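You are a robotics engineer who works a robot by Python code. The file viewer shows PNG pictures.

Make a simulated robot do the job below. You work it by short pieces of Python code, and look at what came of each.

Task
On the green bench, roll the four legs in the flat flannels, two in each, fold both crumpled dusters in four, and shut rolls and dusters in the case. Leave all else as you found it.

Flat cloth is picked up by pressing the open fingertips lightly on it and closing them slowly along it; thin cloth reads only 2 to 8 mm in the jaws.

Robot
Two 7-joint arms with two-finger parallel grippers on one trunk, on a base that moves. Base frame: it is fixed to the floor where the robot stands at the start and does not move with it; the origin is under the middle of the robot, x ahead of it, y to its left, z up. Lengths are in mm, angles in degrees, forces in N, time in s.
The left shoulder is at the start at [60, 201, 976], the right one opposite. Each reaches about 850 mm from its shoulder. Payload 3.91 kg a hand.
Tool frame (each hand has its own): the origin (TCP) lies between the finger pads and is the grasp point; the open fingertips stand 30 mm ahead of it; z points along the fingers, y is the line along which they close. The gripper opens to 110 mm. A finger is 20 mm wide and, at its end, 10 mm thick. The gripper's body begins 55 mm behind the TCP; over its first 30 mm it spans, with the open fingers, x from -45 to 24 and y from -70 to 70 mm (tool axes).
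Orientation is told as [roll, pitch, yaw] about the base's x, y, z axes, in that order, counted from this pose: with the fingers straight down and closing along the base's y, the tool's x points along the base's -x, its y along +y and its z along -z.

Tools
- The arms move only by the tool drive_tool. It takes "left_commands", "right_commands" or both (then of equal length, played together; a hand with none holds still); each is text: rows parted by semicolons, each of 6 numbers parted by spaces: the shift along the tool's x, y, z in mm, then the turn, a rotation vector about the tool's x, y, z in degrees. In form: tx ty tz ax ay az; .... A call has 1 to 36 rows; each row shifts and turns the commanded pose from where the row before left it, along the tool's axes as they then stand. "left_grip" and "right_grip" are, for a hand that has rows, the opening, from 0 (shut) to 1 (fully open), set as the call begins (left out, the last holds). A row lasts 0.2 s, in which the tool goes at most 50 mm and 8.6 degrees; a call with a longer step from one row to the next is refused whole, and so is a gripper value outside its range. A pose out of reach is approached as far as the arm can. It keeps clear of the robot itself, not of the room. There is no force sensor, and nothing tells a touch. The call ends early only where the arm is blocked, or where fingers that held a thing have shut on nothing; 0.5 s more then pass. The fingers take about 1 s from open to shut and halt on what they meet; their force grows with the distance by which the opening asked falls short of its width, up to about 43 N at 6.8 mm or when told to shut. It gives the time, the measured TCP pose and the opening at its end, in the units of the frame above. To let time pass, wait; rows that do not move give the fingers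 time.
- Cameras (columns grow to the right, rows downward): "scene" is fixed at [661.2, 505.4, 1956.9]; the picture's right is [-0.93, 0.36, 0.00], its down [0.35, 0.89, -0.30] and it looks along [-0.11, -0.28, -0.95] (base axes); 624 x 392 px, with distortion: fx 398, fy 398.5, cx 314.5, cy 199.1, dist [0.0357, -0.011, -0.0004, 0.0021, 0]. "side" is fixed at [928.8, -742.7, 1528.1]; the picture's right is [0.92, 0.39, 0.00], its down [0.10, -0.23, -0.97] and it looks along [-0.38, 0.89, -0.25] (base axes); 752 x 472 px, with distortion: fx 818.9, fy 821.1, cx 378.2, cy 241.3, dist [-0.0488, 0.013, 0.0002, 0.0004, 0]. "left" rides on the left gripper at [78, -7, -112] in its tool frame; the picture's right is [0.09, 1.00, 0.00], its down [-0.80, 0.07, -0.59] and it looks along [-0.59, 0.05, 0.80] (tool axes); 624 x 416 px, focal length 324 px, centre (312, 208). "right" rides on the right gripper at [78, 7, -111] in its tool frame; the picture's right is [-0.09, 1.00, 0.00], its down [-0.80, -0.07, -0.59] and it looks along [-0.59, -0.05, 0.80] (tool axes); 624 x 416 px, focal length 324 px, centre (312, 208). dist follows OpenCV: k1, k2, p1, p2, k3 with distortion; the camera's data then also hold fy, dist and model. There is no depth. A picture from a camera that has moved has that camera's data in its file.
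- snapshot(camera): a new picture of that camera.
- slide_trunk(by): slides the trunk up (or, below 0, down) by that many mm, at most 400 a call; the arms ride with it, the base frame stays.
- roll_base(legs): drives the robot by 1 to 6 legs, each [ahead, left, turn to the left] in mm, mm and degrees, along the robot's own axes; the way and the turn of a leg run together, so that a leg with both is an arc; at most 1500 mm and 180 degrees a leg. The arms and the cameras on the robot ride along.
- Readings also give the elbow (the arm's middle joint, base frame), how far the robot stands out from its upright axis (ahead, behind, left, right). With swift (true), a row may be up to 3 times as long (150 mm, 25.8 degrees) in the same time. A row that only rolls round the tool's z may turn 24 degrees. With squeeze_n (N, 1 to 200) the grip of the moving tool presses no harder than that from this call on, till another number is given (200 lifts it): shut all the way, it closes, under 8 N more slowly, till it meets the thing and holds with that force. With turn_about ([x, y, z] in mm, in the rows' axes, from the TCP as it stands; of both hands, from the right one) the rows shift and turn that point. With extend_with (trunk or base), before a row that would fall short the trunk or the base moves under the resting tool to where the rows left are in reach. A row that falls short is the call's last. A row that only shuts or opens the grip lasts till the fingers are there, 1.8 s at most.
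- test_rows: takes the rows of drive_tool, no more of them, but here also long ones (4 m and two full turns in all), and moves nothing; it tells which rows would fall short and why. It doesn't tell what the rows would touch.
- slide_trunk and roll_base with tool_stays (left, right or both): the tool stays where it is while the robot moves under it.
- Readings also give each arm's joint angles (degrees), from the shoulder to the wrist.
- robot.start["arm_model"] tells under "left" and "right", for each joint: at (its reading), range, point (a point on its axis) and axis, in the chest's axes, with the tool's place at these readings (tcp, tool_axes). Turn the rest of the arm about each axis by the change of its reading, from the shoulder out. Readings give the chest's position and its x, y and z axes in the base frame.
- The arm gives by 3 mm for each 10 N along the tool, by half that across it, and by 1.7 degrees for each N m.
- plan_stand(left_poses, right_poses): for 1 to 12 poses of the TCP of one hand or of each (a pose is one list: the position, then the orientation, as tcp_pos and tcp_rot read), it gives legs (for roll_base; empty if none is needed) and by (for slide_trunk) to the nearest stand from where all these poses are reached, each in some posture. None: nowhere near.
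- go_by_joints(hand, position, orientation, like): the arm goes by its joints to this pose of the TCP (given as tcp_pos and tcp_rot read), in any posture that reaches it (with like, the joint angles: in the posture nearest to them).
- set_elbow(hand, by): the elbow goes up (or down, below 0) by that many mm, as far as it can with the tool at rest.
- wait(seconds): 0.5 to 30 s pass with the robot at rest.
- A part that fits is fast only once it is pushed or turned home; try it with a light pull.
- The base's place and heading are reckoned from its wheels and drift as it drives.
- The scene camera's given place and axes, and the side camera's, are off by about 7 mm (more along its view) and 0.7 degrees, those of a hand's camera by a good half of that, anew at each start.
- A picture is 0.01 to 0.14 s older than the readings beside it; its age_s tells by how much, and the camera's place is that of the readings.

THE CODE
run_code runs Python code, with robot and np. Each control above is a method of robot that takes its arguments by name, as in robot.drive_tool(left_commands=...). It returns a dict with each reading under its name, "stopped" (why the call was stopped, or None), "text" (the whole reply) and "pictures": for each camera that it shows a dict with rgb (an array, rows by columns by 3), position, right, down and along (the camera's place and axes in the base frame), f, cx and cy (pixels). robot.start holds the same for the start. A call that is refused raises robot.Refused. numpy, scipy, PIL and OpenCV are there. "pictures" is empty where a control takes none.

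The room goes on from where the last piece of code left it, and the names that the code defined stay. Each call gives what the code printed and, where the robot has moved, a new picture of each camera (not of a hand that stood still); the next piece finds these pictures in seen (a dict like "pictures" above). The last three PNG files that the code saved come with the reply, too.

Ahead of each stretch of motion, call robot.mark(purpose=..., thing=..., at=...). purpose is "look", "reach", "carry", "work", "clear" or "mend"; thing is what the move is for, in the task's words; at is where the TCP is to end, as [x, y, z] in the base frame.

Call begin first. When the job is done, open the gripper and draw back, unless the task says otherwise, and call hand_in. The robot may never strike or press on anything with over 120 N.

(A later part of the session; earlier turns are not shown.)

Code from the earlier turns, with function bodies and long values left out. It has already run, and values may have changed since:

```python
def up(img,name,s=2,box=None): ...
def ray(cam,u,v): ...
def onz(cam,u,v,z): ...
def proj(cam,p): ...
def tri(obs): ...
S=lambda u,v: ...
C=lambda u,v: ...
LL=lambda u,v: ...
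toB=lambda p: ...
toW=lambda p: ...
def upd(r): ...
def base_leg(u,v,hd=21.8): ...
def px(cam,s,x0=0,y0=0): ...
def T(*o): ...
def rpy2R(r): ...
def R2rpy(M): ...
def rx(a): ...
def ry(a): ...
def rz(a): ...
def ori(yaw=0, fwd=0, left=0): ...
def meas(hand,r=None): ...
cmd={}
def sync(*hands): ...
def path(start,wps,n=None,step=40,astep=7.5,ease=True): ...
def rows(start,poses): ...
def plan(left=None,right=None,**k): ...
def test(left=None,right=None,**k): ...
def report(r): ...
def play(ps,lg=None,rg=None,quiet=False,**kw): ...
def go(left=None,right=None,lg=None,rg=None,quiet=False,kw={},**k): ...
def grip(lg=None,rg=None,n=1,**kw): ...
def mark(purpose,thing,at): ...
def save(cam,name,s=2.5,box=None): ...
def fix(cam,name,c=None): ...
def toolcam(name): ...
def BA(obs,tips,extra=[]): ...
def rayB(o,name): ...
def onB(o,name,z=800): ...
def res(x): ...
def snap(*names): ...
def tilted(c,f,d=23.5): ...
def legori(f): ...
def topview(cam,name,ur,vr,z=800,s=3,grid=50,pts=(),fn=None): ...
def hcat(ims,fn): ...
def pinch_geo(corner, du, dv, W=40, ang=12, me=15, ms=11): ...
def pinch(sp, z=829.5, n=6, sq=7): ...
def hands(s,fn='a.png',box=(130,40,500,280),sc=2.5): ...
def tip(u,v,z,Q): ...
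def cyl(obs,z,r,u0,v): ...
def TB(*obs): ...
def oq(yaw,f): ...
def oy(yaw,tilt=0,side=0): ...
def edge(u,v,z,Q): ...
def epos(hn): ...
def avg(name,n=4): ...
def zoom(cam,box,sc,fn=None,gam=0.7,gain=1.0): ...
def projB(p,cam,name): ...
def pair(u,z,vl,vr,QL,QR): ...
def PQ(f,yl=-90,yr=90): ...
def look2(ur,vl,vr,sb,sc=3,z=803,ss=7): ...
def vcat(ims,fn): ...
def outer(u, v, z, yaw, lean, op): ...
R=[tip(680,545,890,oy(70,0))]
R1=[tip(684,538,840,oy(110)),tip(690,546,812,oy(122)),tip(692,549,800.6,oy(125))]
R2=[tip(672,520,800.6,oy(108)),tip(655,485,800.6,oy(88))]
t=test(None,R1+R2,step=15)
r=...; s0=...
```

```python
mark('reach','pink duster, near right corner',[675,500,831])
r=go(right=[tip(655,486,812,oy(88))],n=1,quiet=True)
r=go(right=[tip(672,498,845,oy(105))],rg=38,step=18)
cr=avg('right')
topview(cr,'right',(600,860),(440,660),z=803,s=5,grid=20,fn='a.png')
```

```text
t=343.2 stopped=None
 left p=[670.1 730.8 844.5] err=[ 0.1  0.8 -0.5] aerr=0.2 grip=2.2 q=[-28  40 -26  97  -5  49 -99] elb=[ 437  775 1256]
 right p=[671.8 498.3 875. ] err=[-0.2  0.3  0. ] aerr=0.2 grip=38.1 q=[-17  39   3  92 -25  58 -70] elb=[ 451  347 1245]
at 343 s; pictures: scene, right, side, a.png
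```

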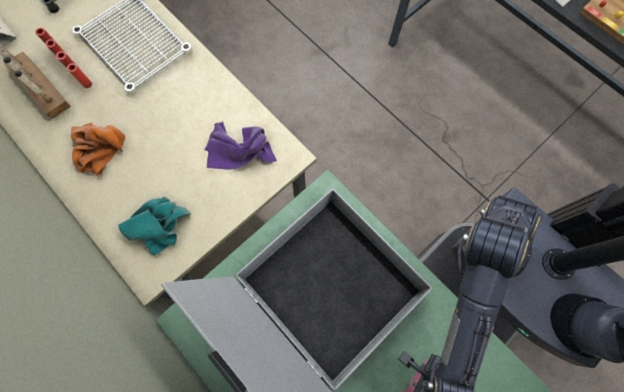

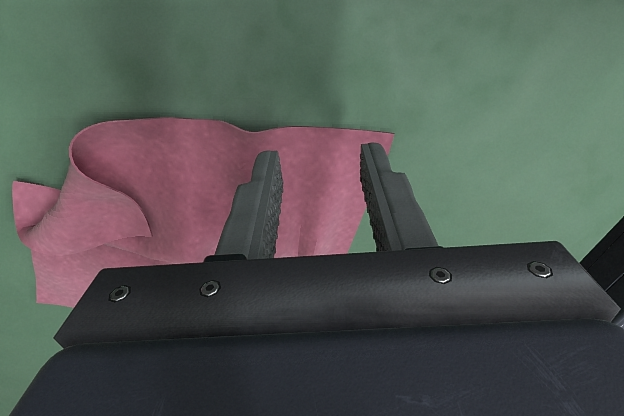

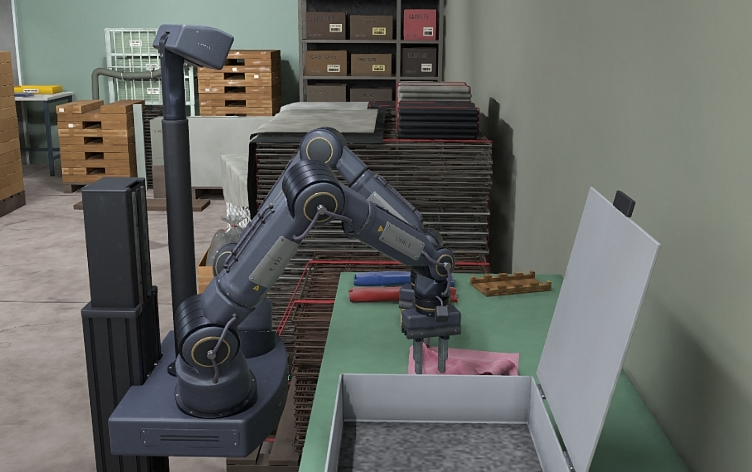

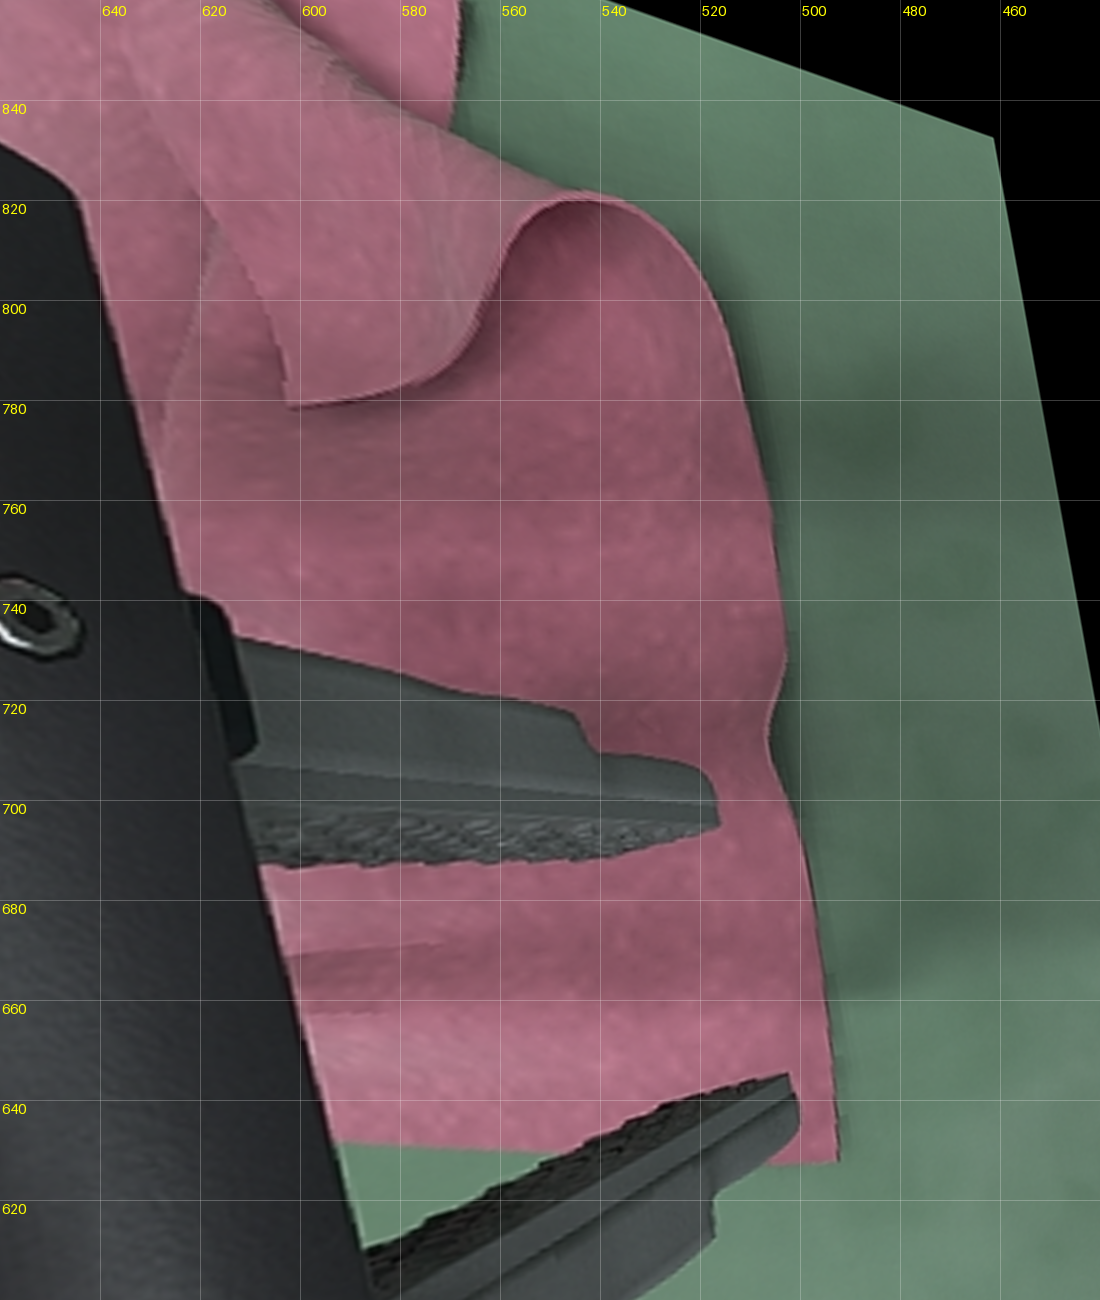

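```python
cr0=cr
mark('reach','pink duster, far right corner',[762,622,860])
L=[tip(668,732,813,oy(-105,25))]
R=[tip(715,550,875,oy(110)),tip(760,618,850,oy(112))]
t=test(L,R,step=25);print(t)
if 'every row' in t:
    r=go(left=L,right=R,step=25,rg=0)
    cr=avg('right');cl=avg('left')
    topview(cr,'right',(720,940),(500,740),z=803,s=4,grid=20,fn='a.png')
    zoom(cr,(0,0,500,290),3.5,'b.png',gam=1,gain=1.2)
    zoom(cl,(130,40,624,290),3,'c.png',gam=.9,gain=1.4)
```

```text
every row is in reach
t=345.9 stopped=None
 left p=[671.  745.5 839.8] err=[-0.2  1.3 -0.4] aerr=0.0 grip=2.2 q=[  -7   39  -14   93   15   57 -118] elb=[ 457  849 1233]
 right p=[760.3 617.8 880.4] err=[ 0.3 -0.2  0.4] aerr=0.4 grip=0.0 q=[-24  61   7  56 -24  74 -75] elb=[ 518  435 1171]
at 346 s; pictures: scene, right, left, side, a.png, b.png, c.png
```

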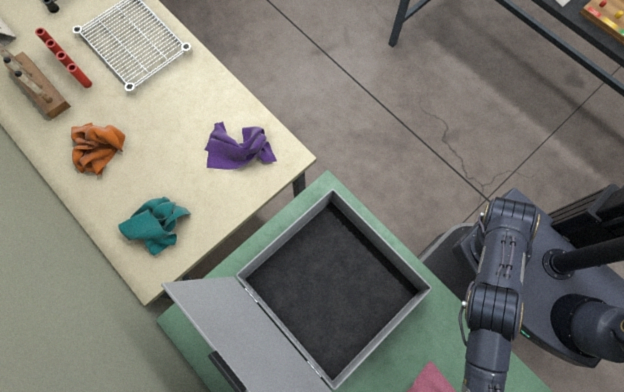

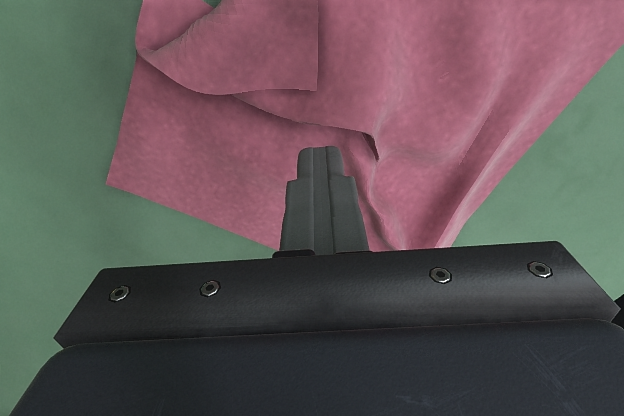

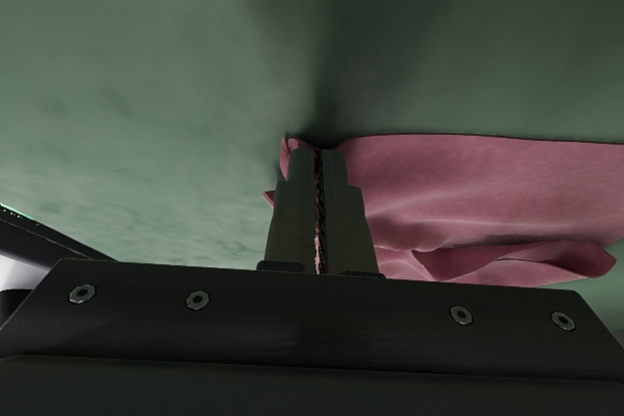

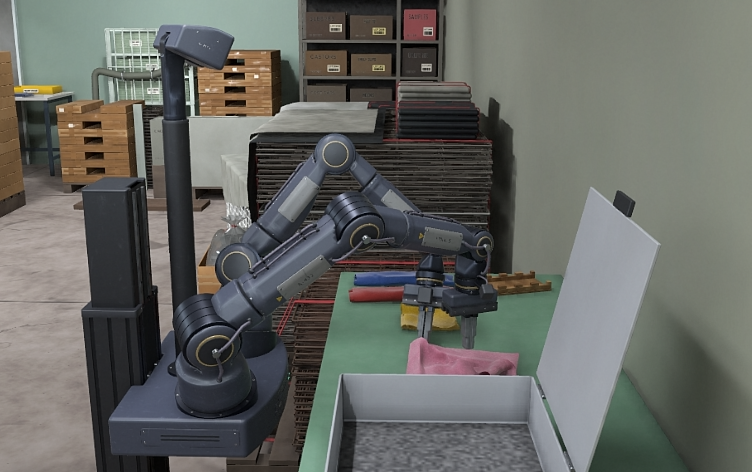

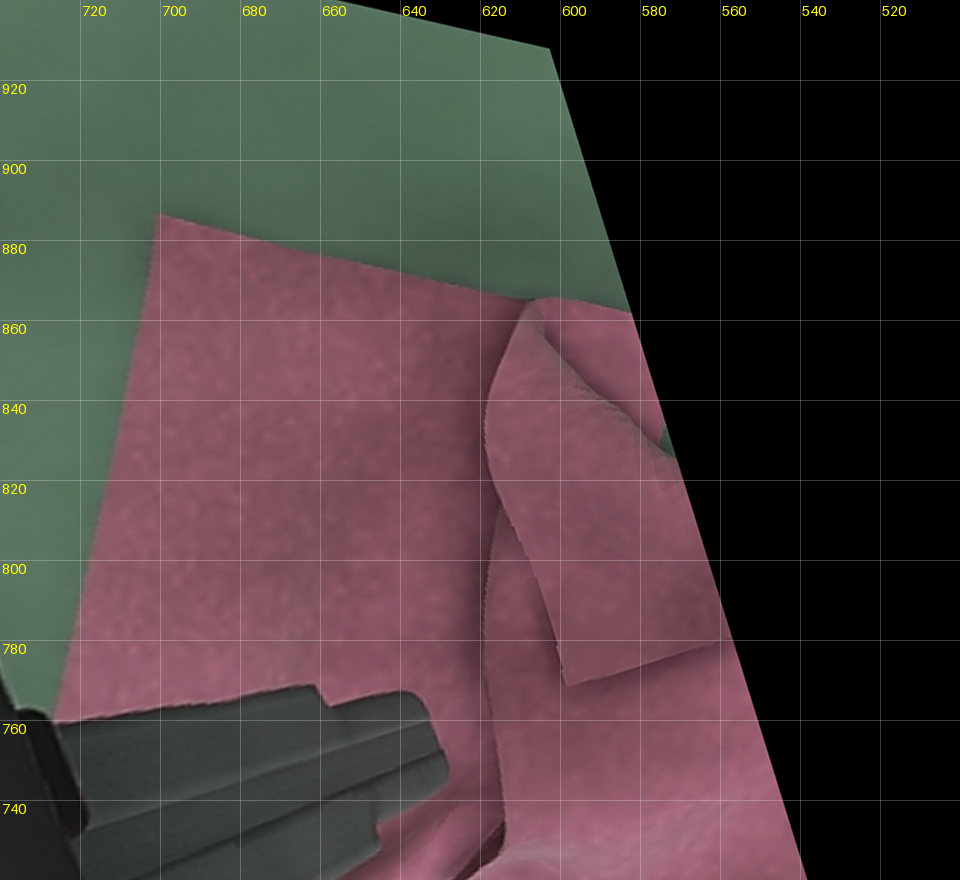

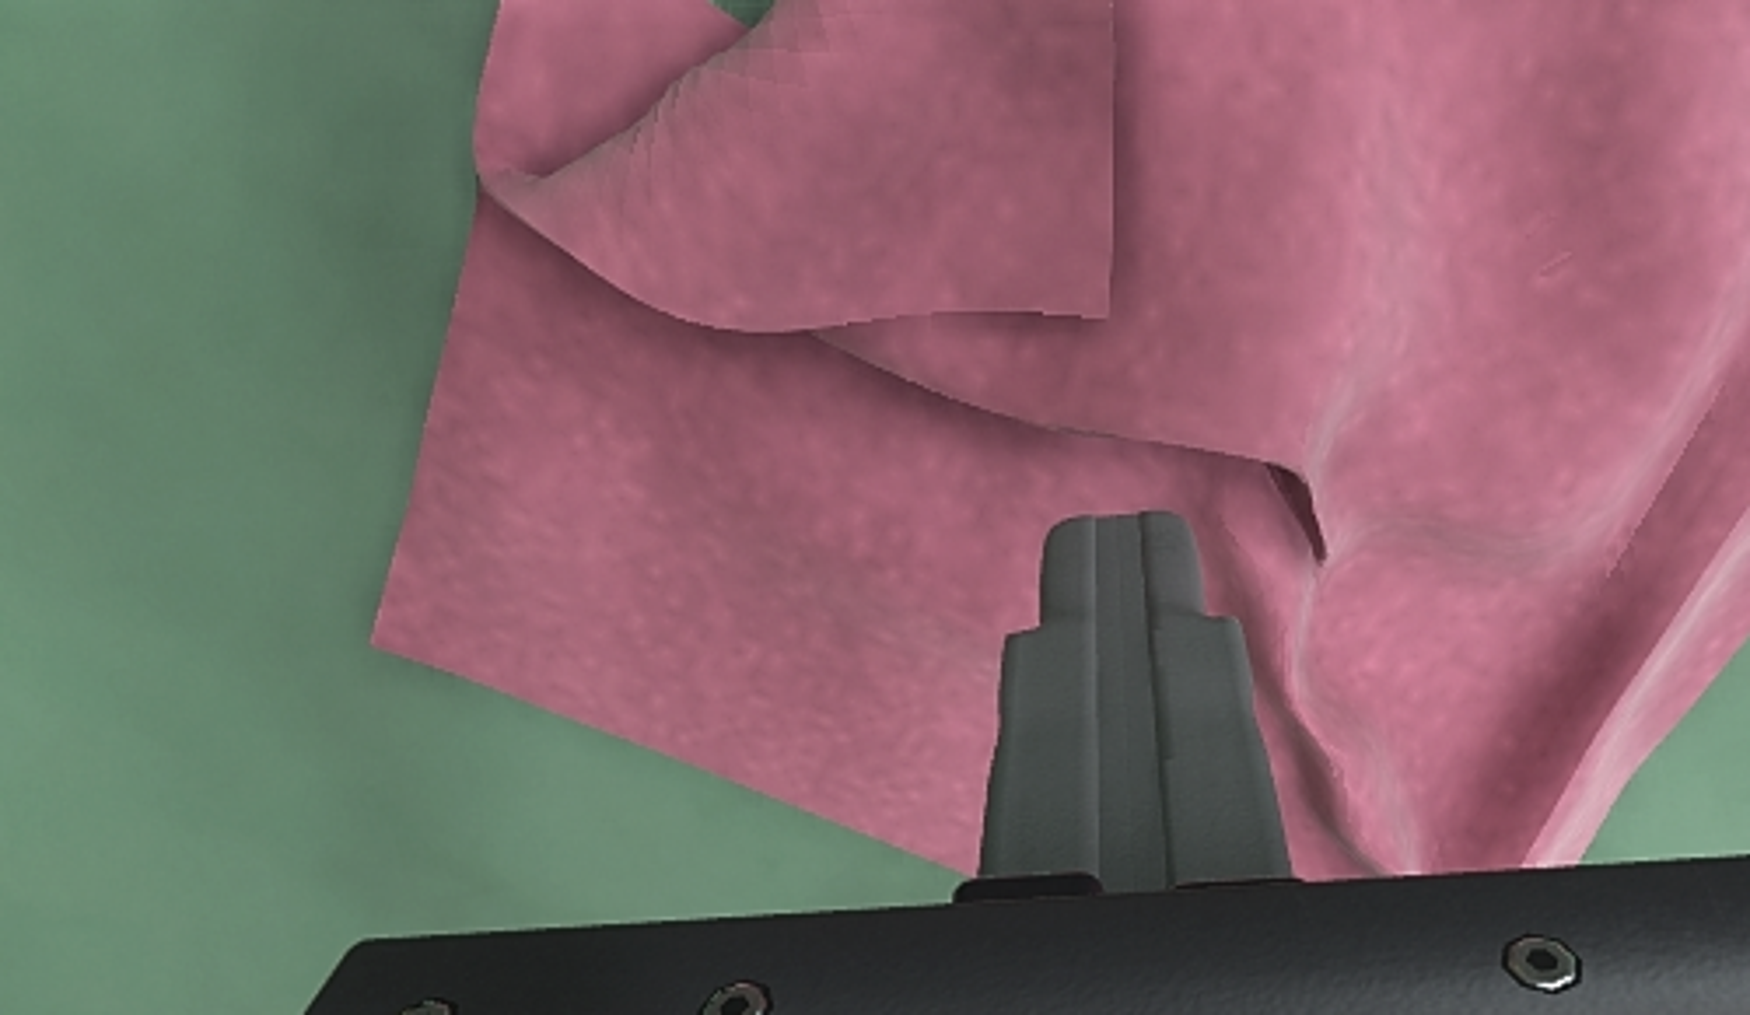

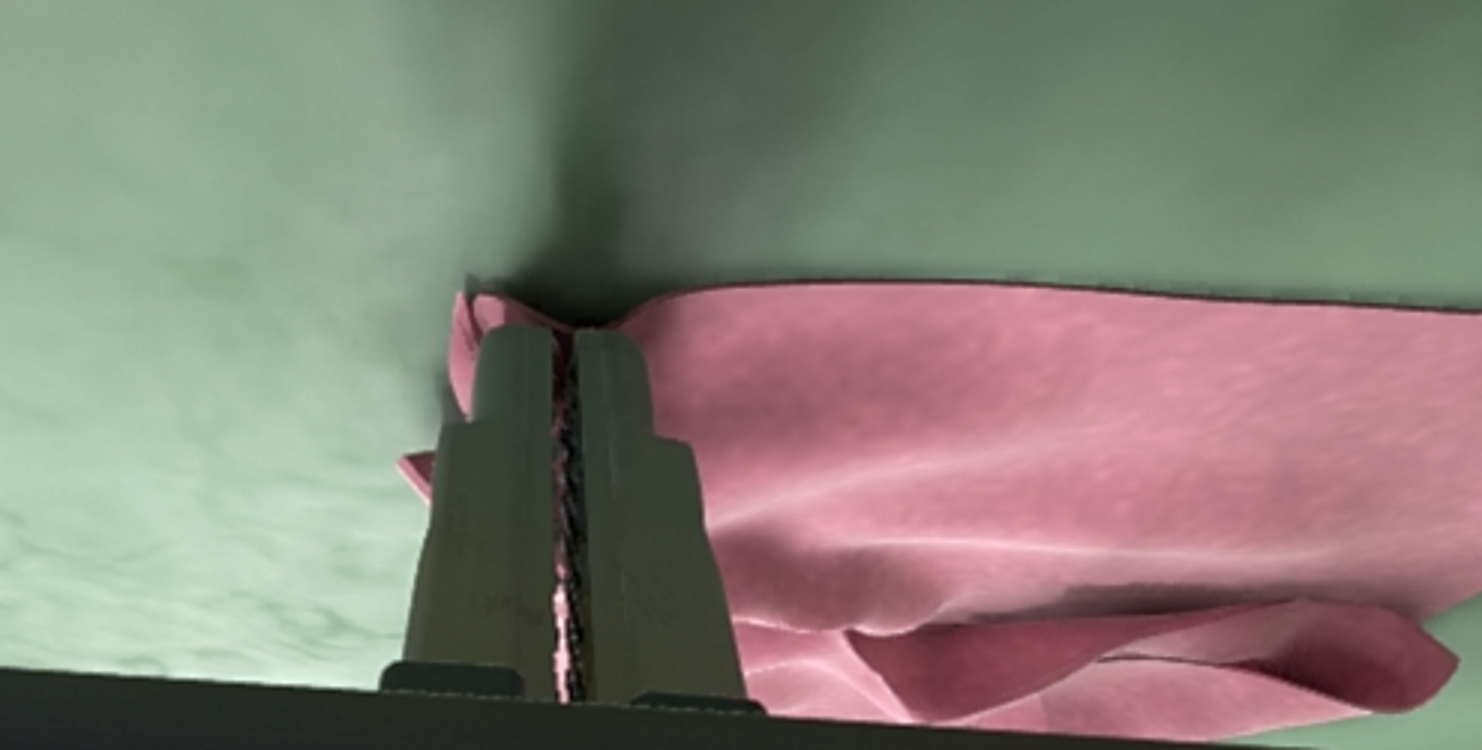

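```python
mark('work','pink duster, smooth the far right corner out',[880,464,832])
R1=[tip(748,602,830,oy(110)),tip(748,600,804.5,oy(108))]
R2=[tip(800,557,804,oy(88)),tip(842,511,802.0,oy(68)),tip(880,464,801.8,oy(50))]
t=test(None,R1+R2,step=15);print(t)
if 'every row' in t:
    r=go(right=R1,step=18,quiet=True)
    r=go(right=R2,step=13)
    s=snap('left','right','side')
    zoom(s['right'],(0,0,624,290),3,'b.png',gam=1,gain=1.2)
    zoom(s['left'],(130,40,624,290),3,'c.png',gam=.9,gain=1.4)
    zoom(s['side'],(390,325,530,385),12,'a.png',gam=1,gain=1.2)
```

```text
every row is in reach
t=351.0 stopped=None
 left p=[671.3 745.2 840. ] err=[ 0.1  0.9 -0.2] aerr=0.0 grip=2.2 q=[  -7   38  -15   93   15   57 -118] elb=[ 457  848 1233]
 right p=[880.6 464.1 832.3] err=[0.6 0.1 0.5] aerr=0.1 grip=0.0 q=[-10  77  -6  21 -14  85 -40] elb=[ 572  408 1065]
at 351 s; pictures: scene, right, side, b.png, c.png, a.png
```

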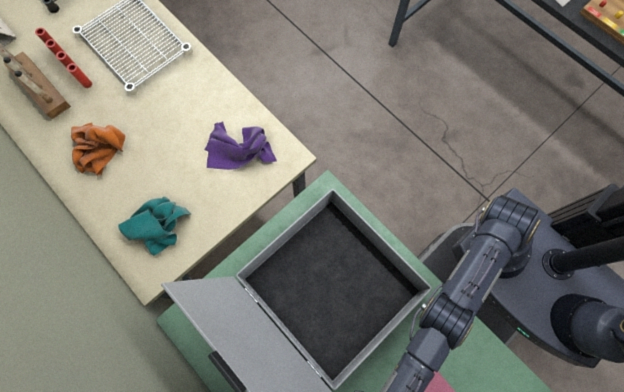

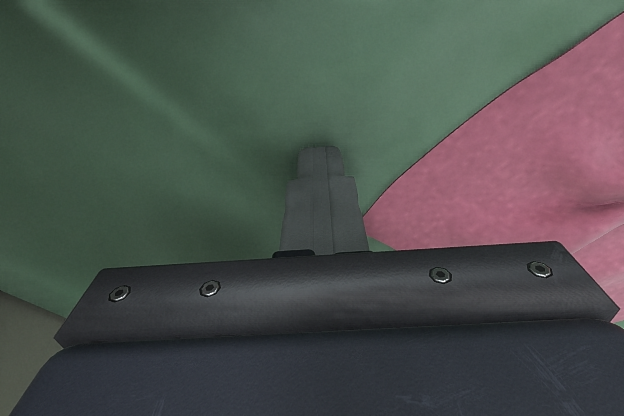

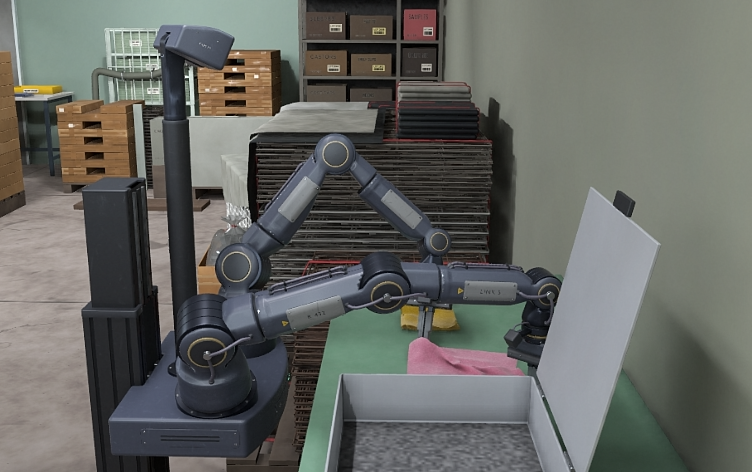

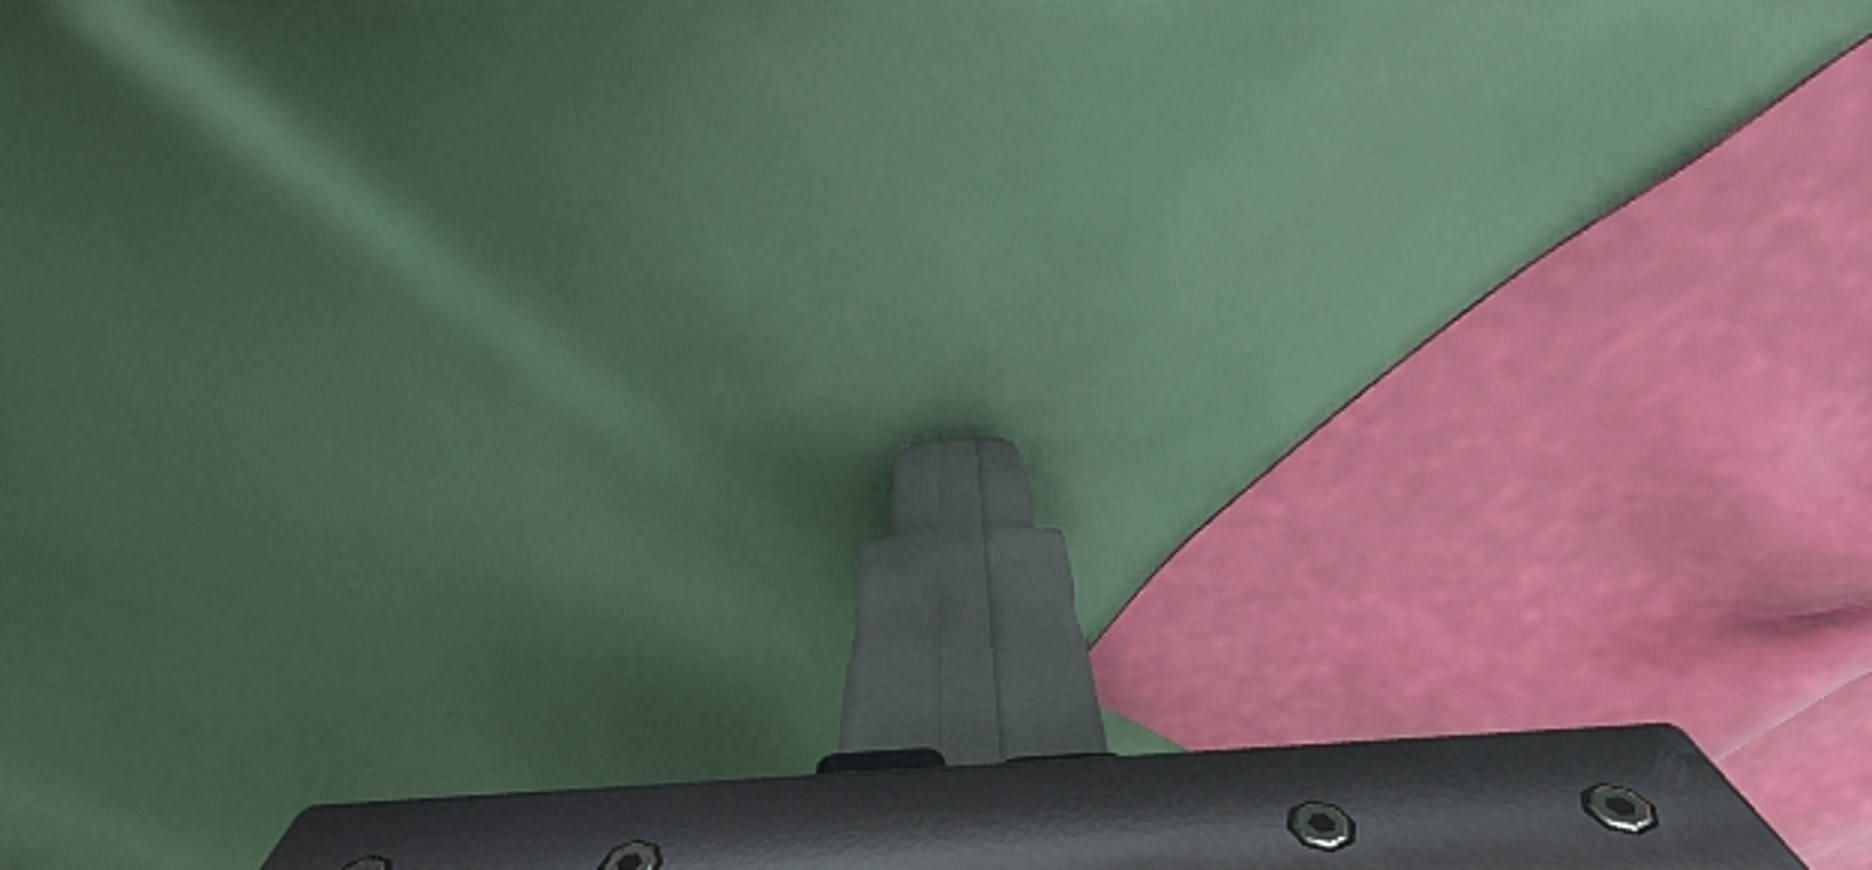

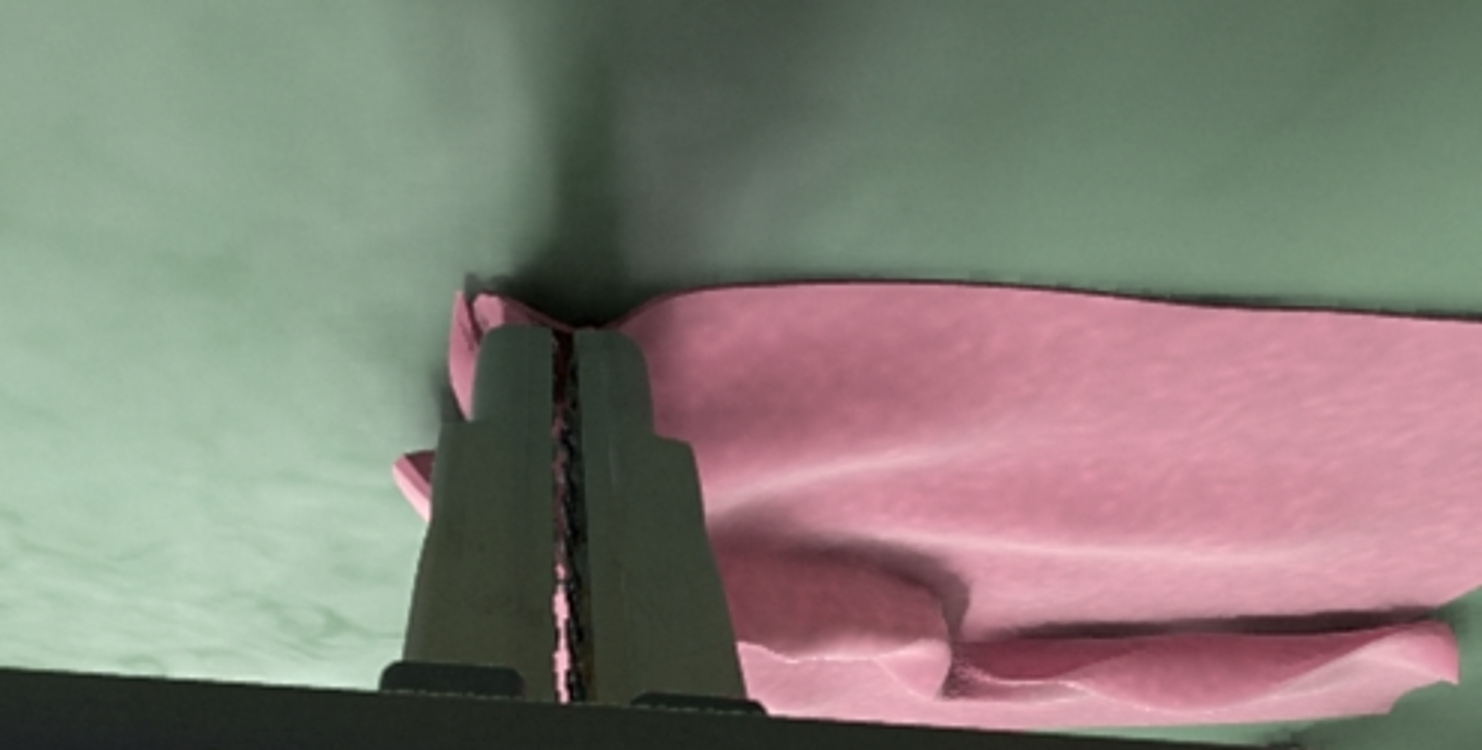

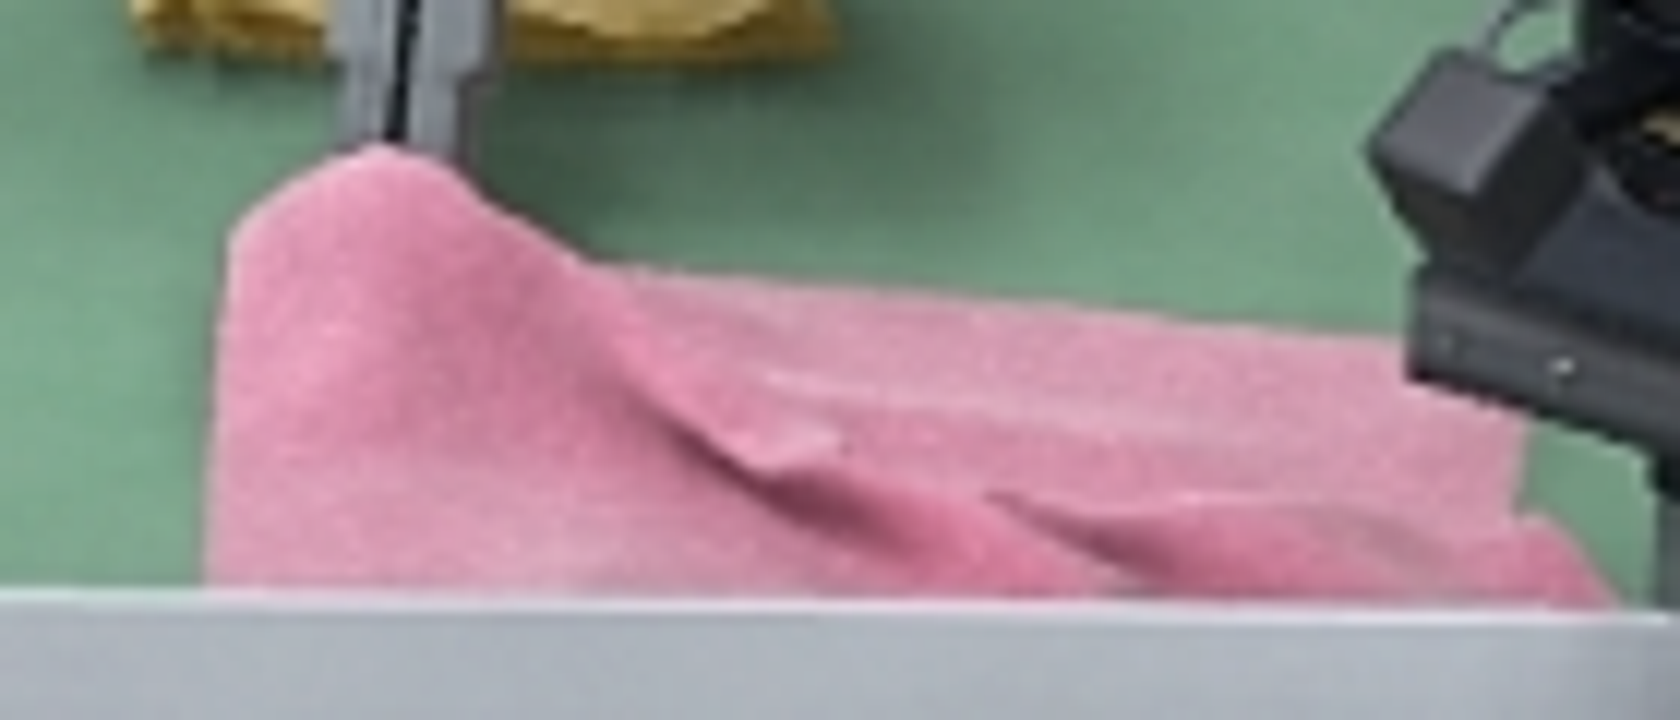

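```python
mark('work','pink duster, pull the pleat out',[800,705,880])
r=go(left=[tip(667,733,803,oy(-100,8))],right=[tip(876,468,835,oy(52))],step=12,quiet=True)
r=grip(44,None,n=1,squeeze_n=200,quiet=True)
L=[tip(667,735,830,oy(-100,8)),tip(740,715,885,oy(-96,4)),tip(790,700,885,oy(-95,0))]
R=[tip(850,485,880,oy(62)),tip(810,505,885,oy(90))]
t=test(L,R,step=25);print(t)
if 'every row' in t:
    r=go(left=L,right=R,step=25,rg=80)
    s=look2((600,940),(560,800),(440,680),(390,325,530,385),sc=4,ss=12)
```

```text
every row is in reach
t=355.4 stopped=None
 left p=[789.5 700.4 914.6] err=[-0.5  0.4 -0.4] aerr=0.3 grip=43.5 q=[-26  53 -26  60   1  74 -87] elb=[ 490  742 1208]
 right p=[809.5 505.6 916.3] err=[-0.5  0.6  1.3] aerr=0.2 grip=79.7 q=[-17  57   0  49 -19  80 -69] elb=[ 520  394 1176]
at 355 s; pictures: scene, right, left, side, a.png, b.png
```

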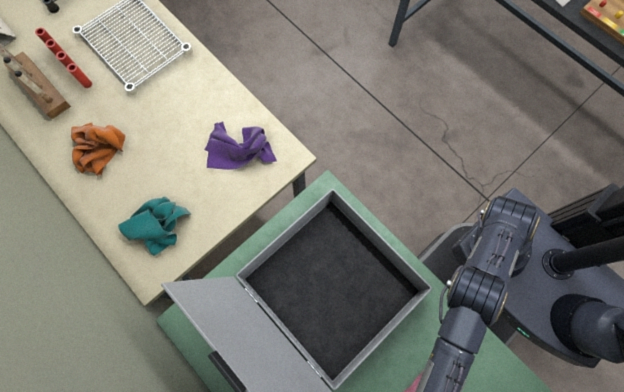

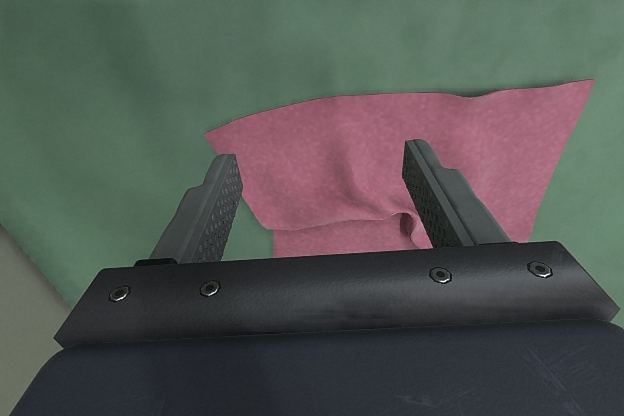

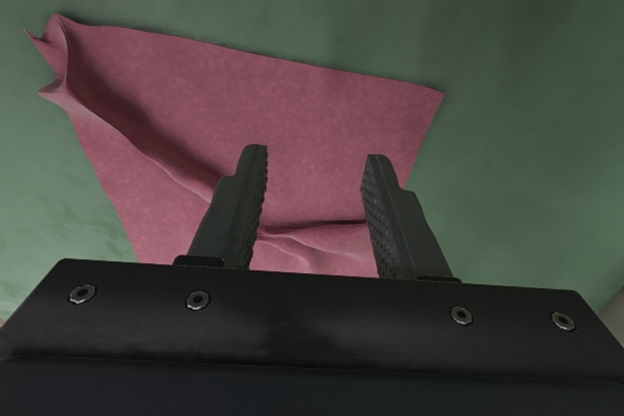

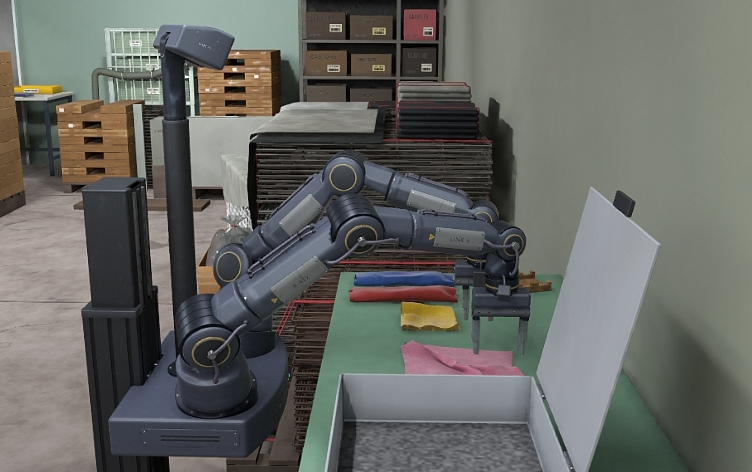

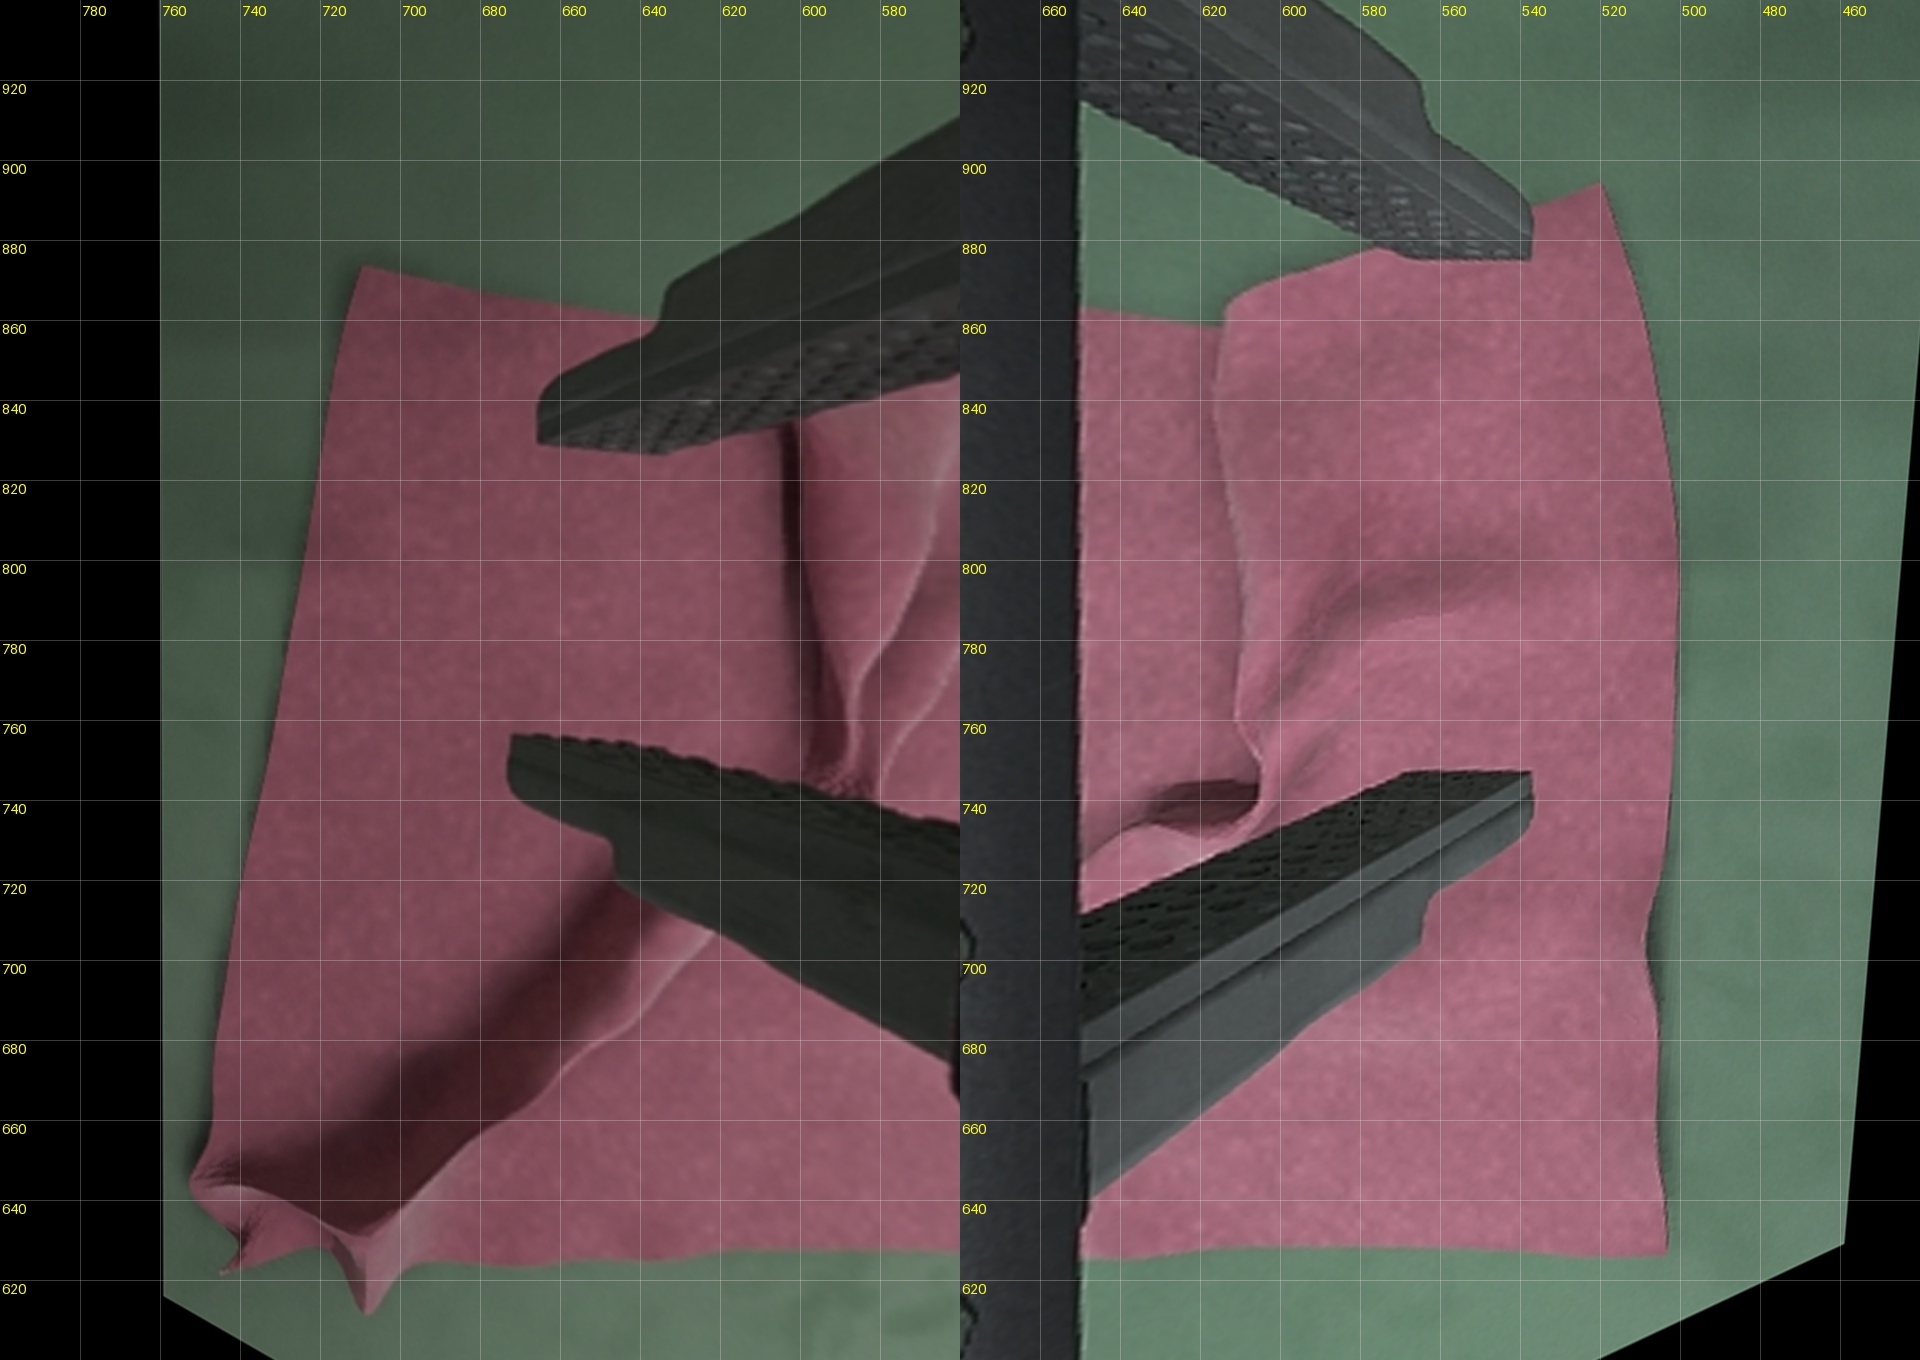

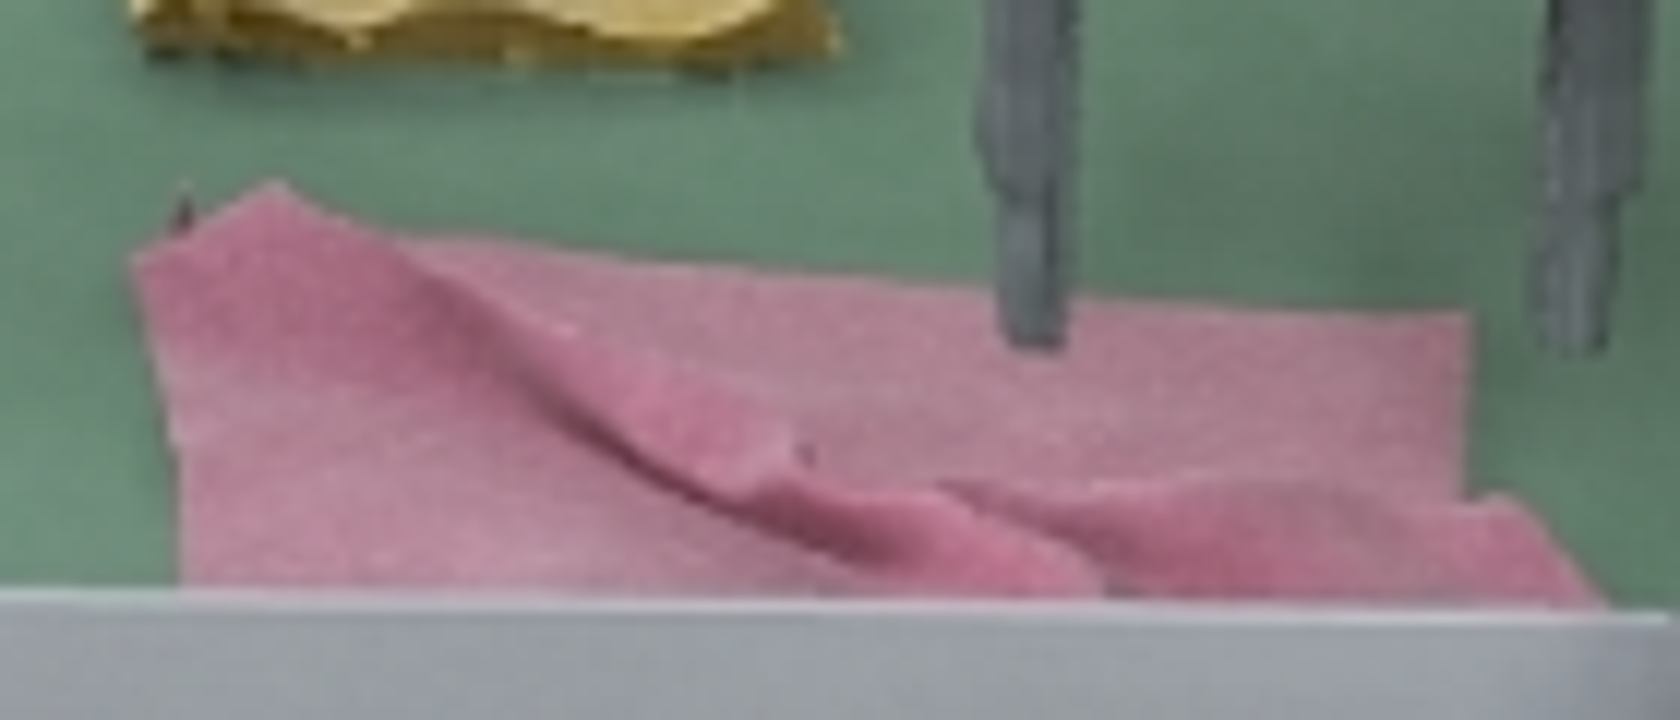

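```python
s=look2((580,940),(450,810),(450,810),(200,230,480,400),sc=2.6,ss=6)
sc=avg('scene',4)
zoom(sc,(0,0,624,392),3,'c.png',gam=0.9)
print(cmd, projB((760,620,800),s['side'],'side'))
```

```text
{'left': (array([790., 700., 915.]), array([[ 0.1,  1. , -0. ],
       [ 1. , -0.1, -0. ],
       [-0. , -0. , -1. ]])), 'right': (array([810., 505., 915.]), array([[-0., -1.,  0.],
       [-1.,  0.,  0.],
       [-0.,  0., -1.]]))} [466.  367.5]
at 355 s; pictures: a.png, b.png, c.png
```

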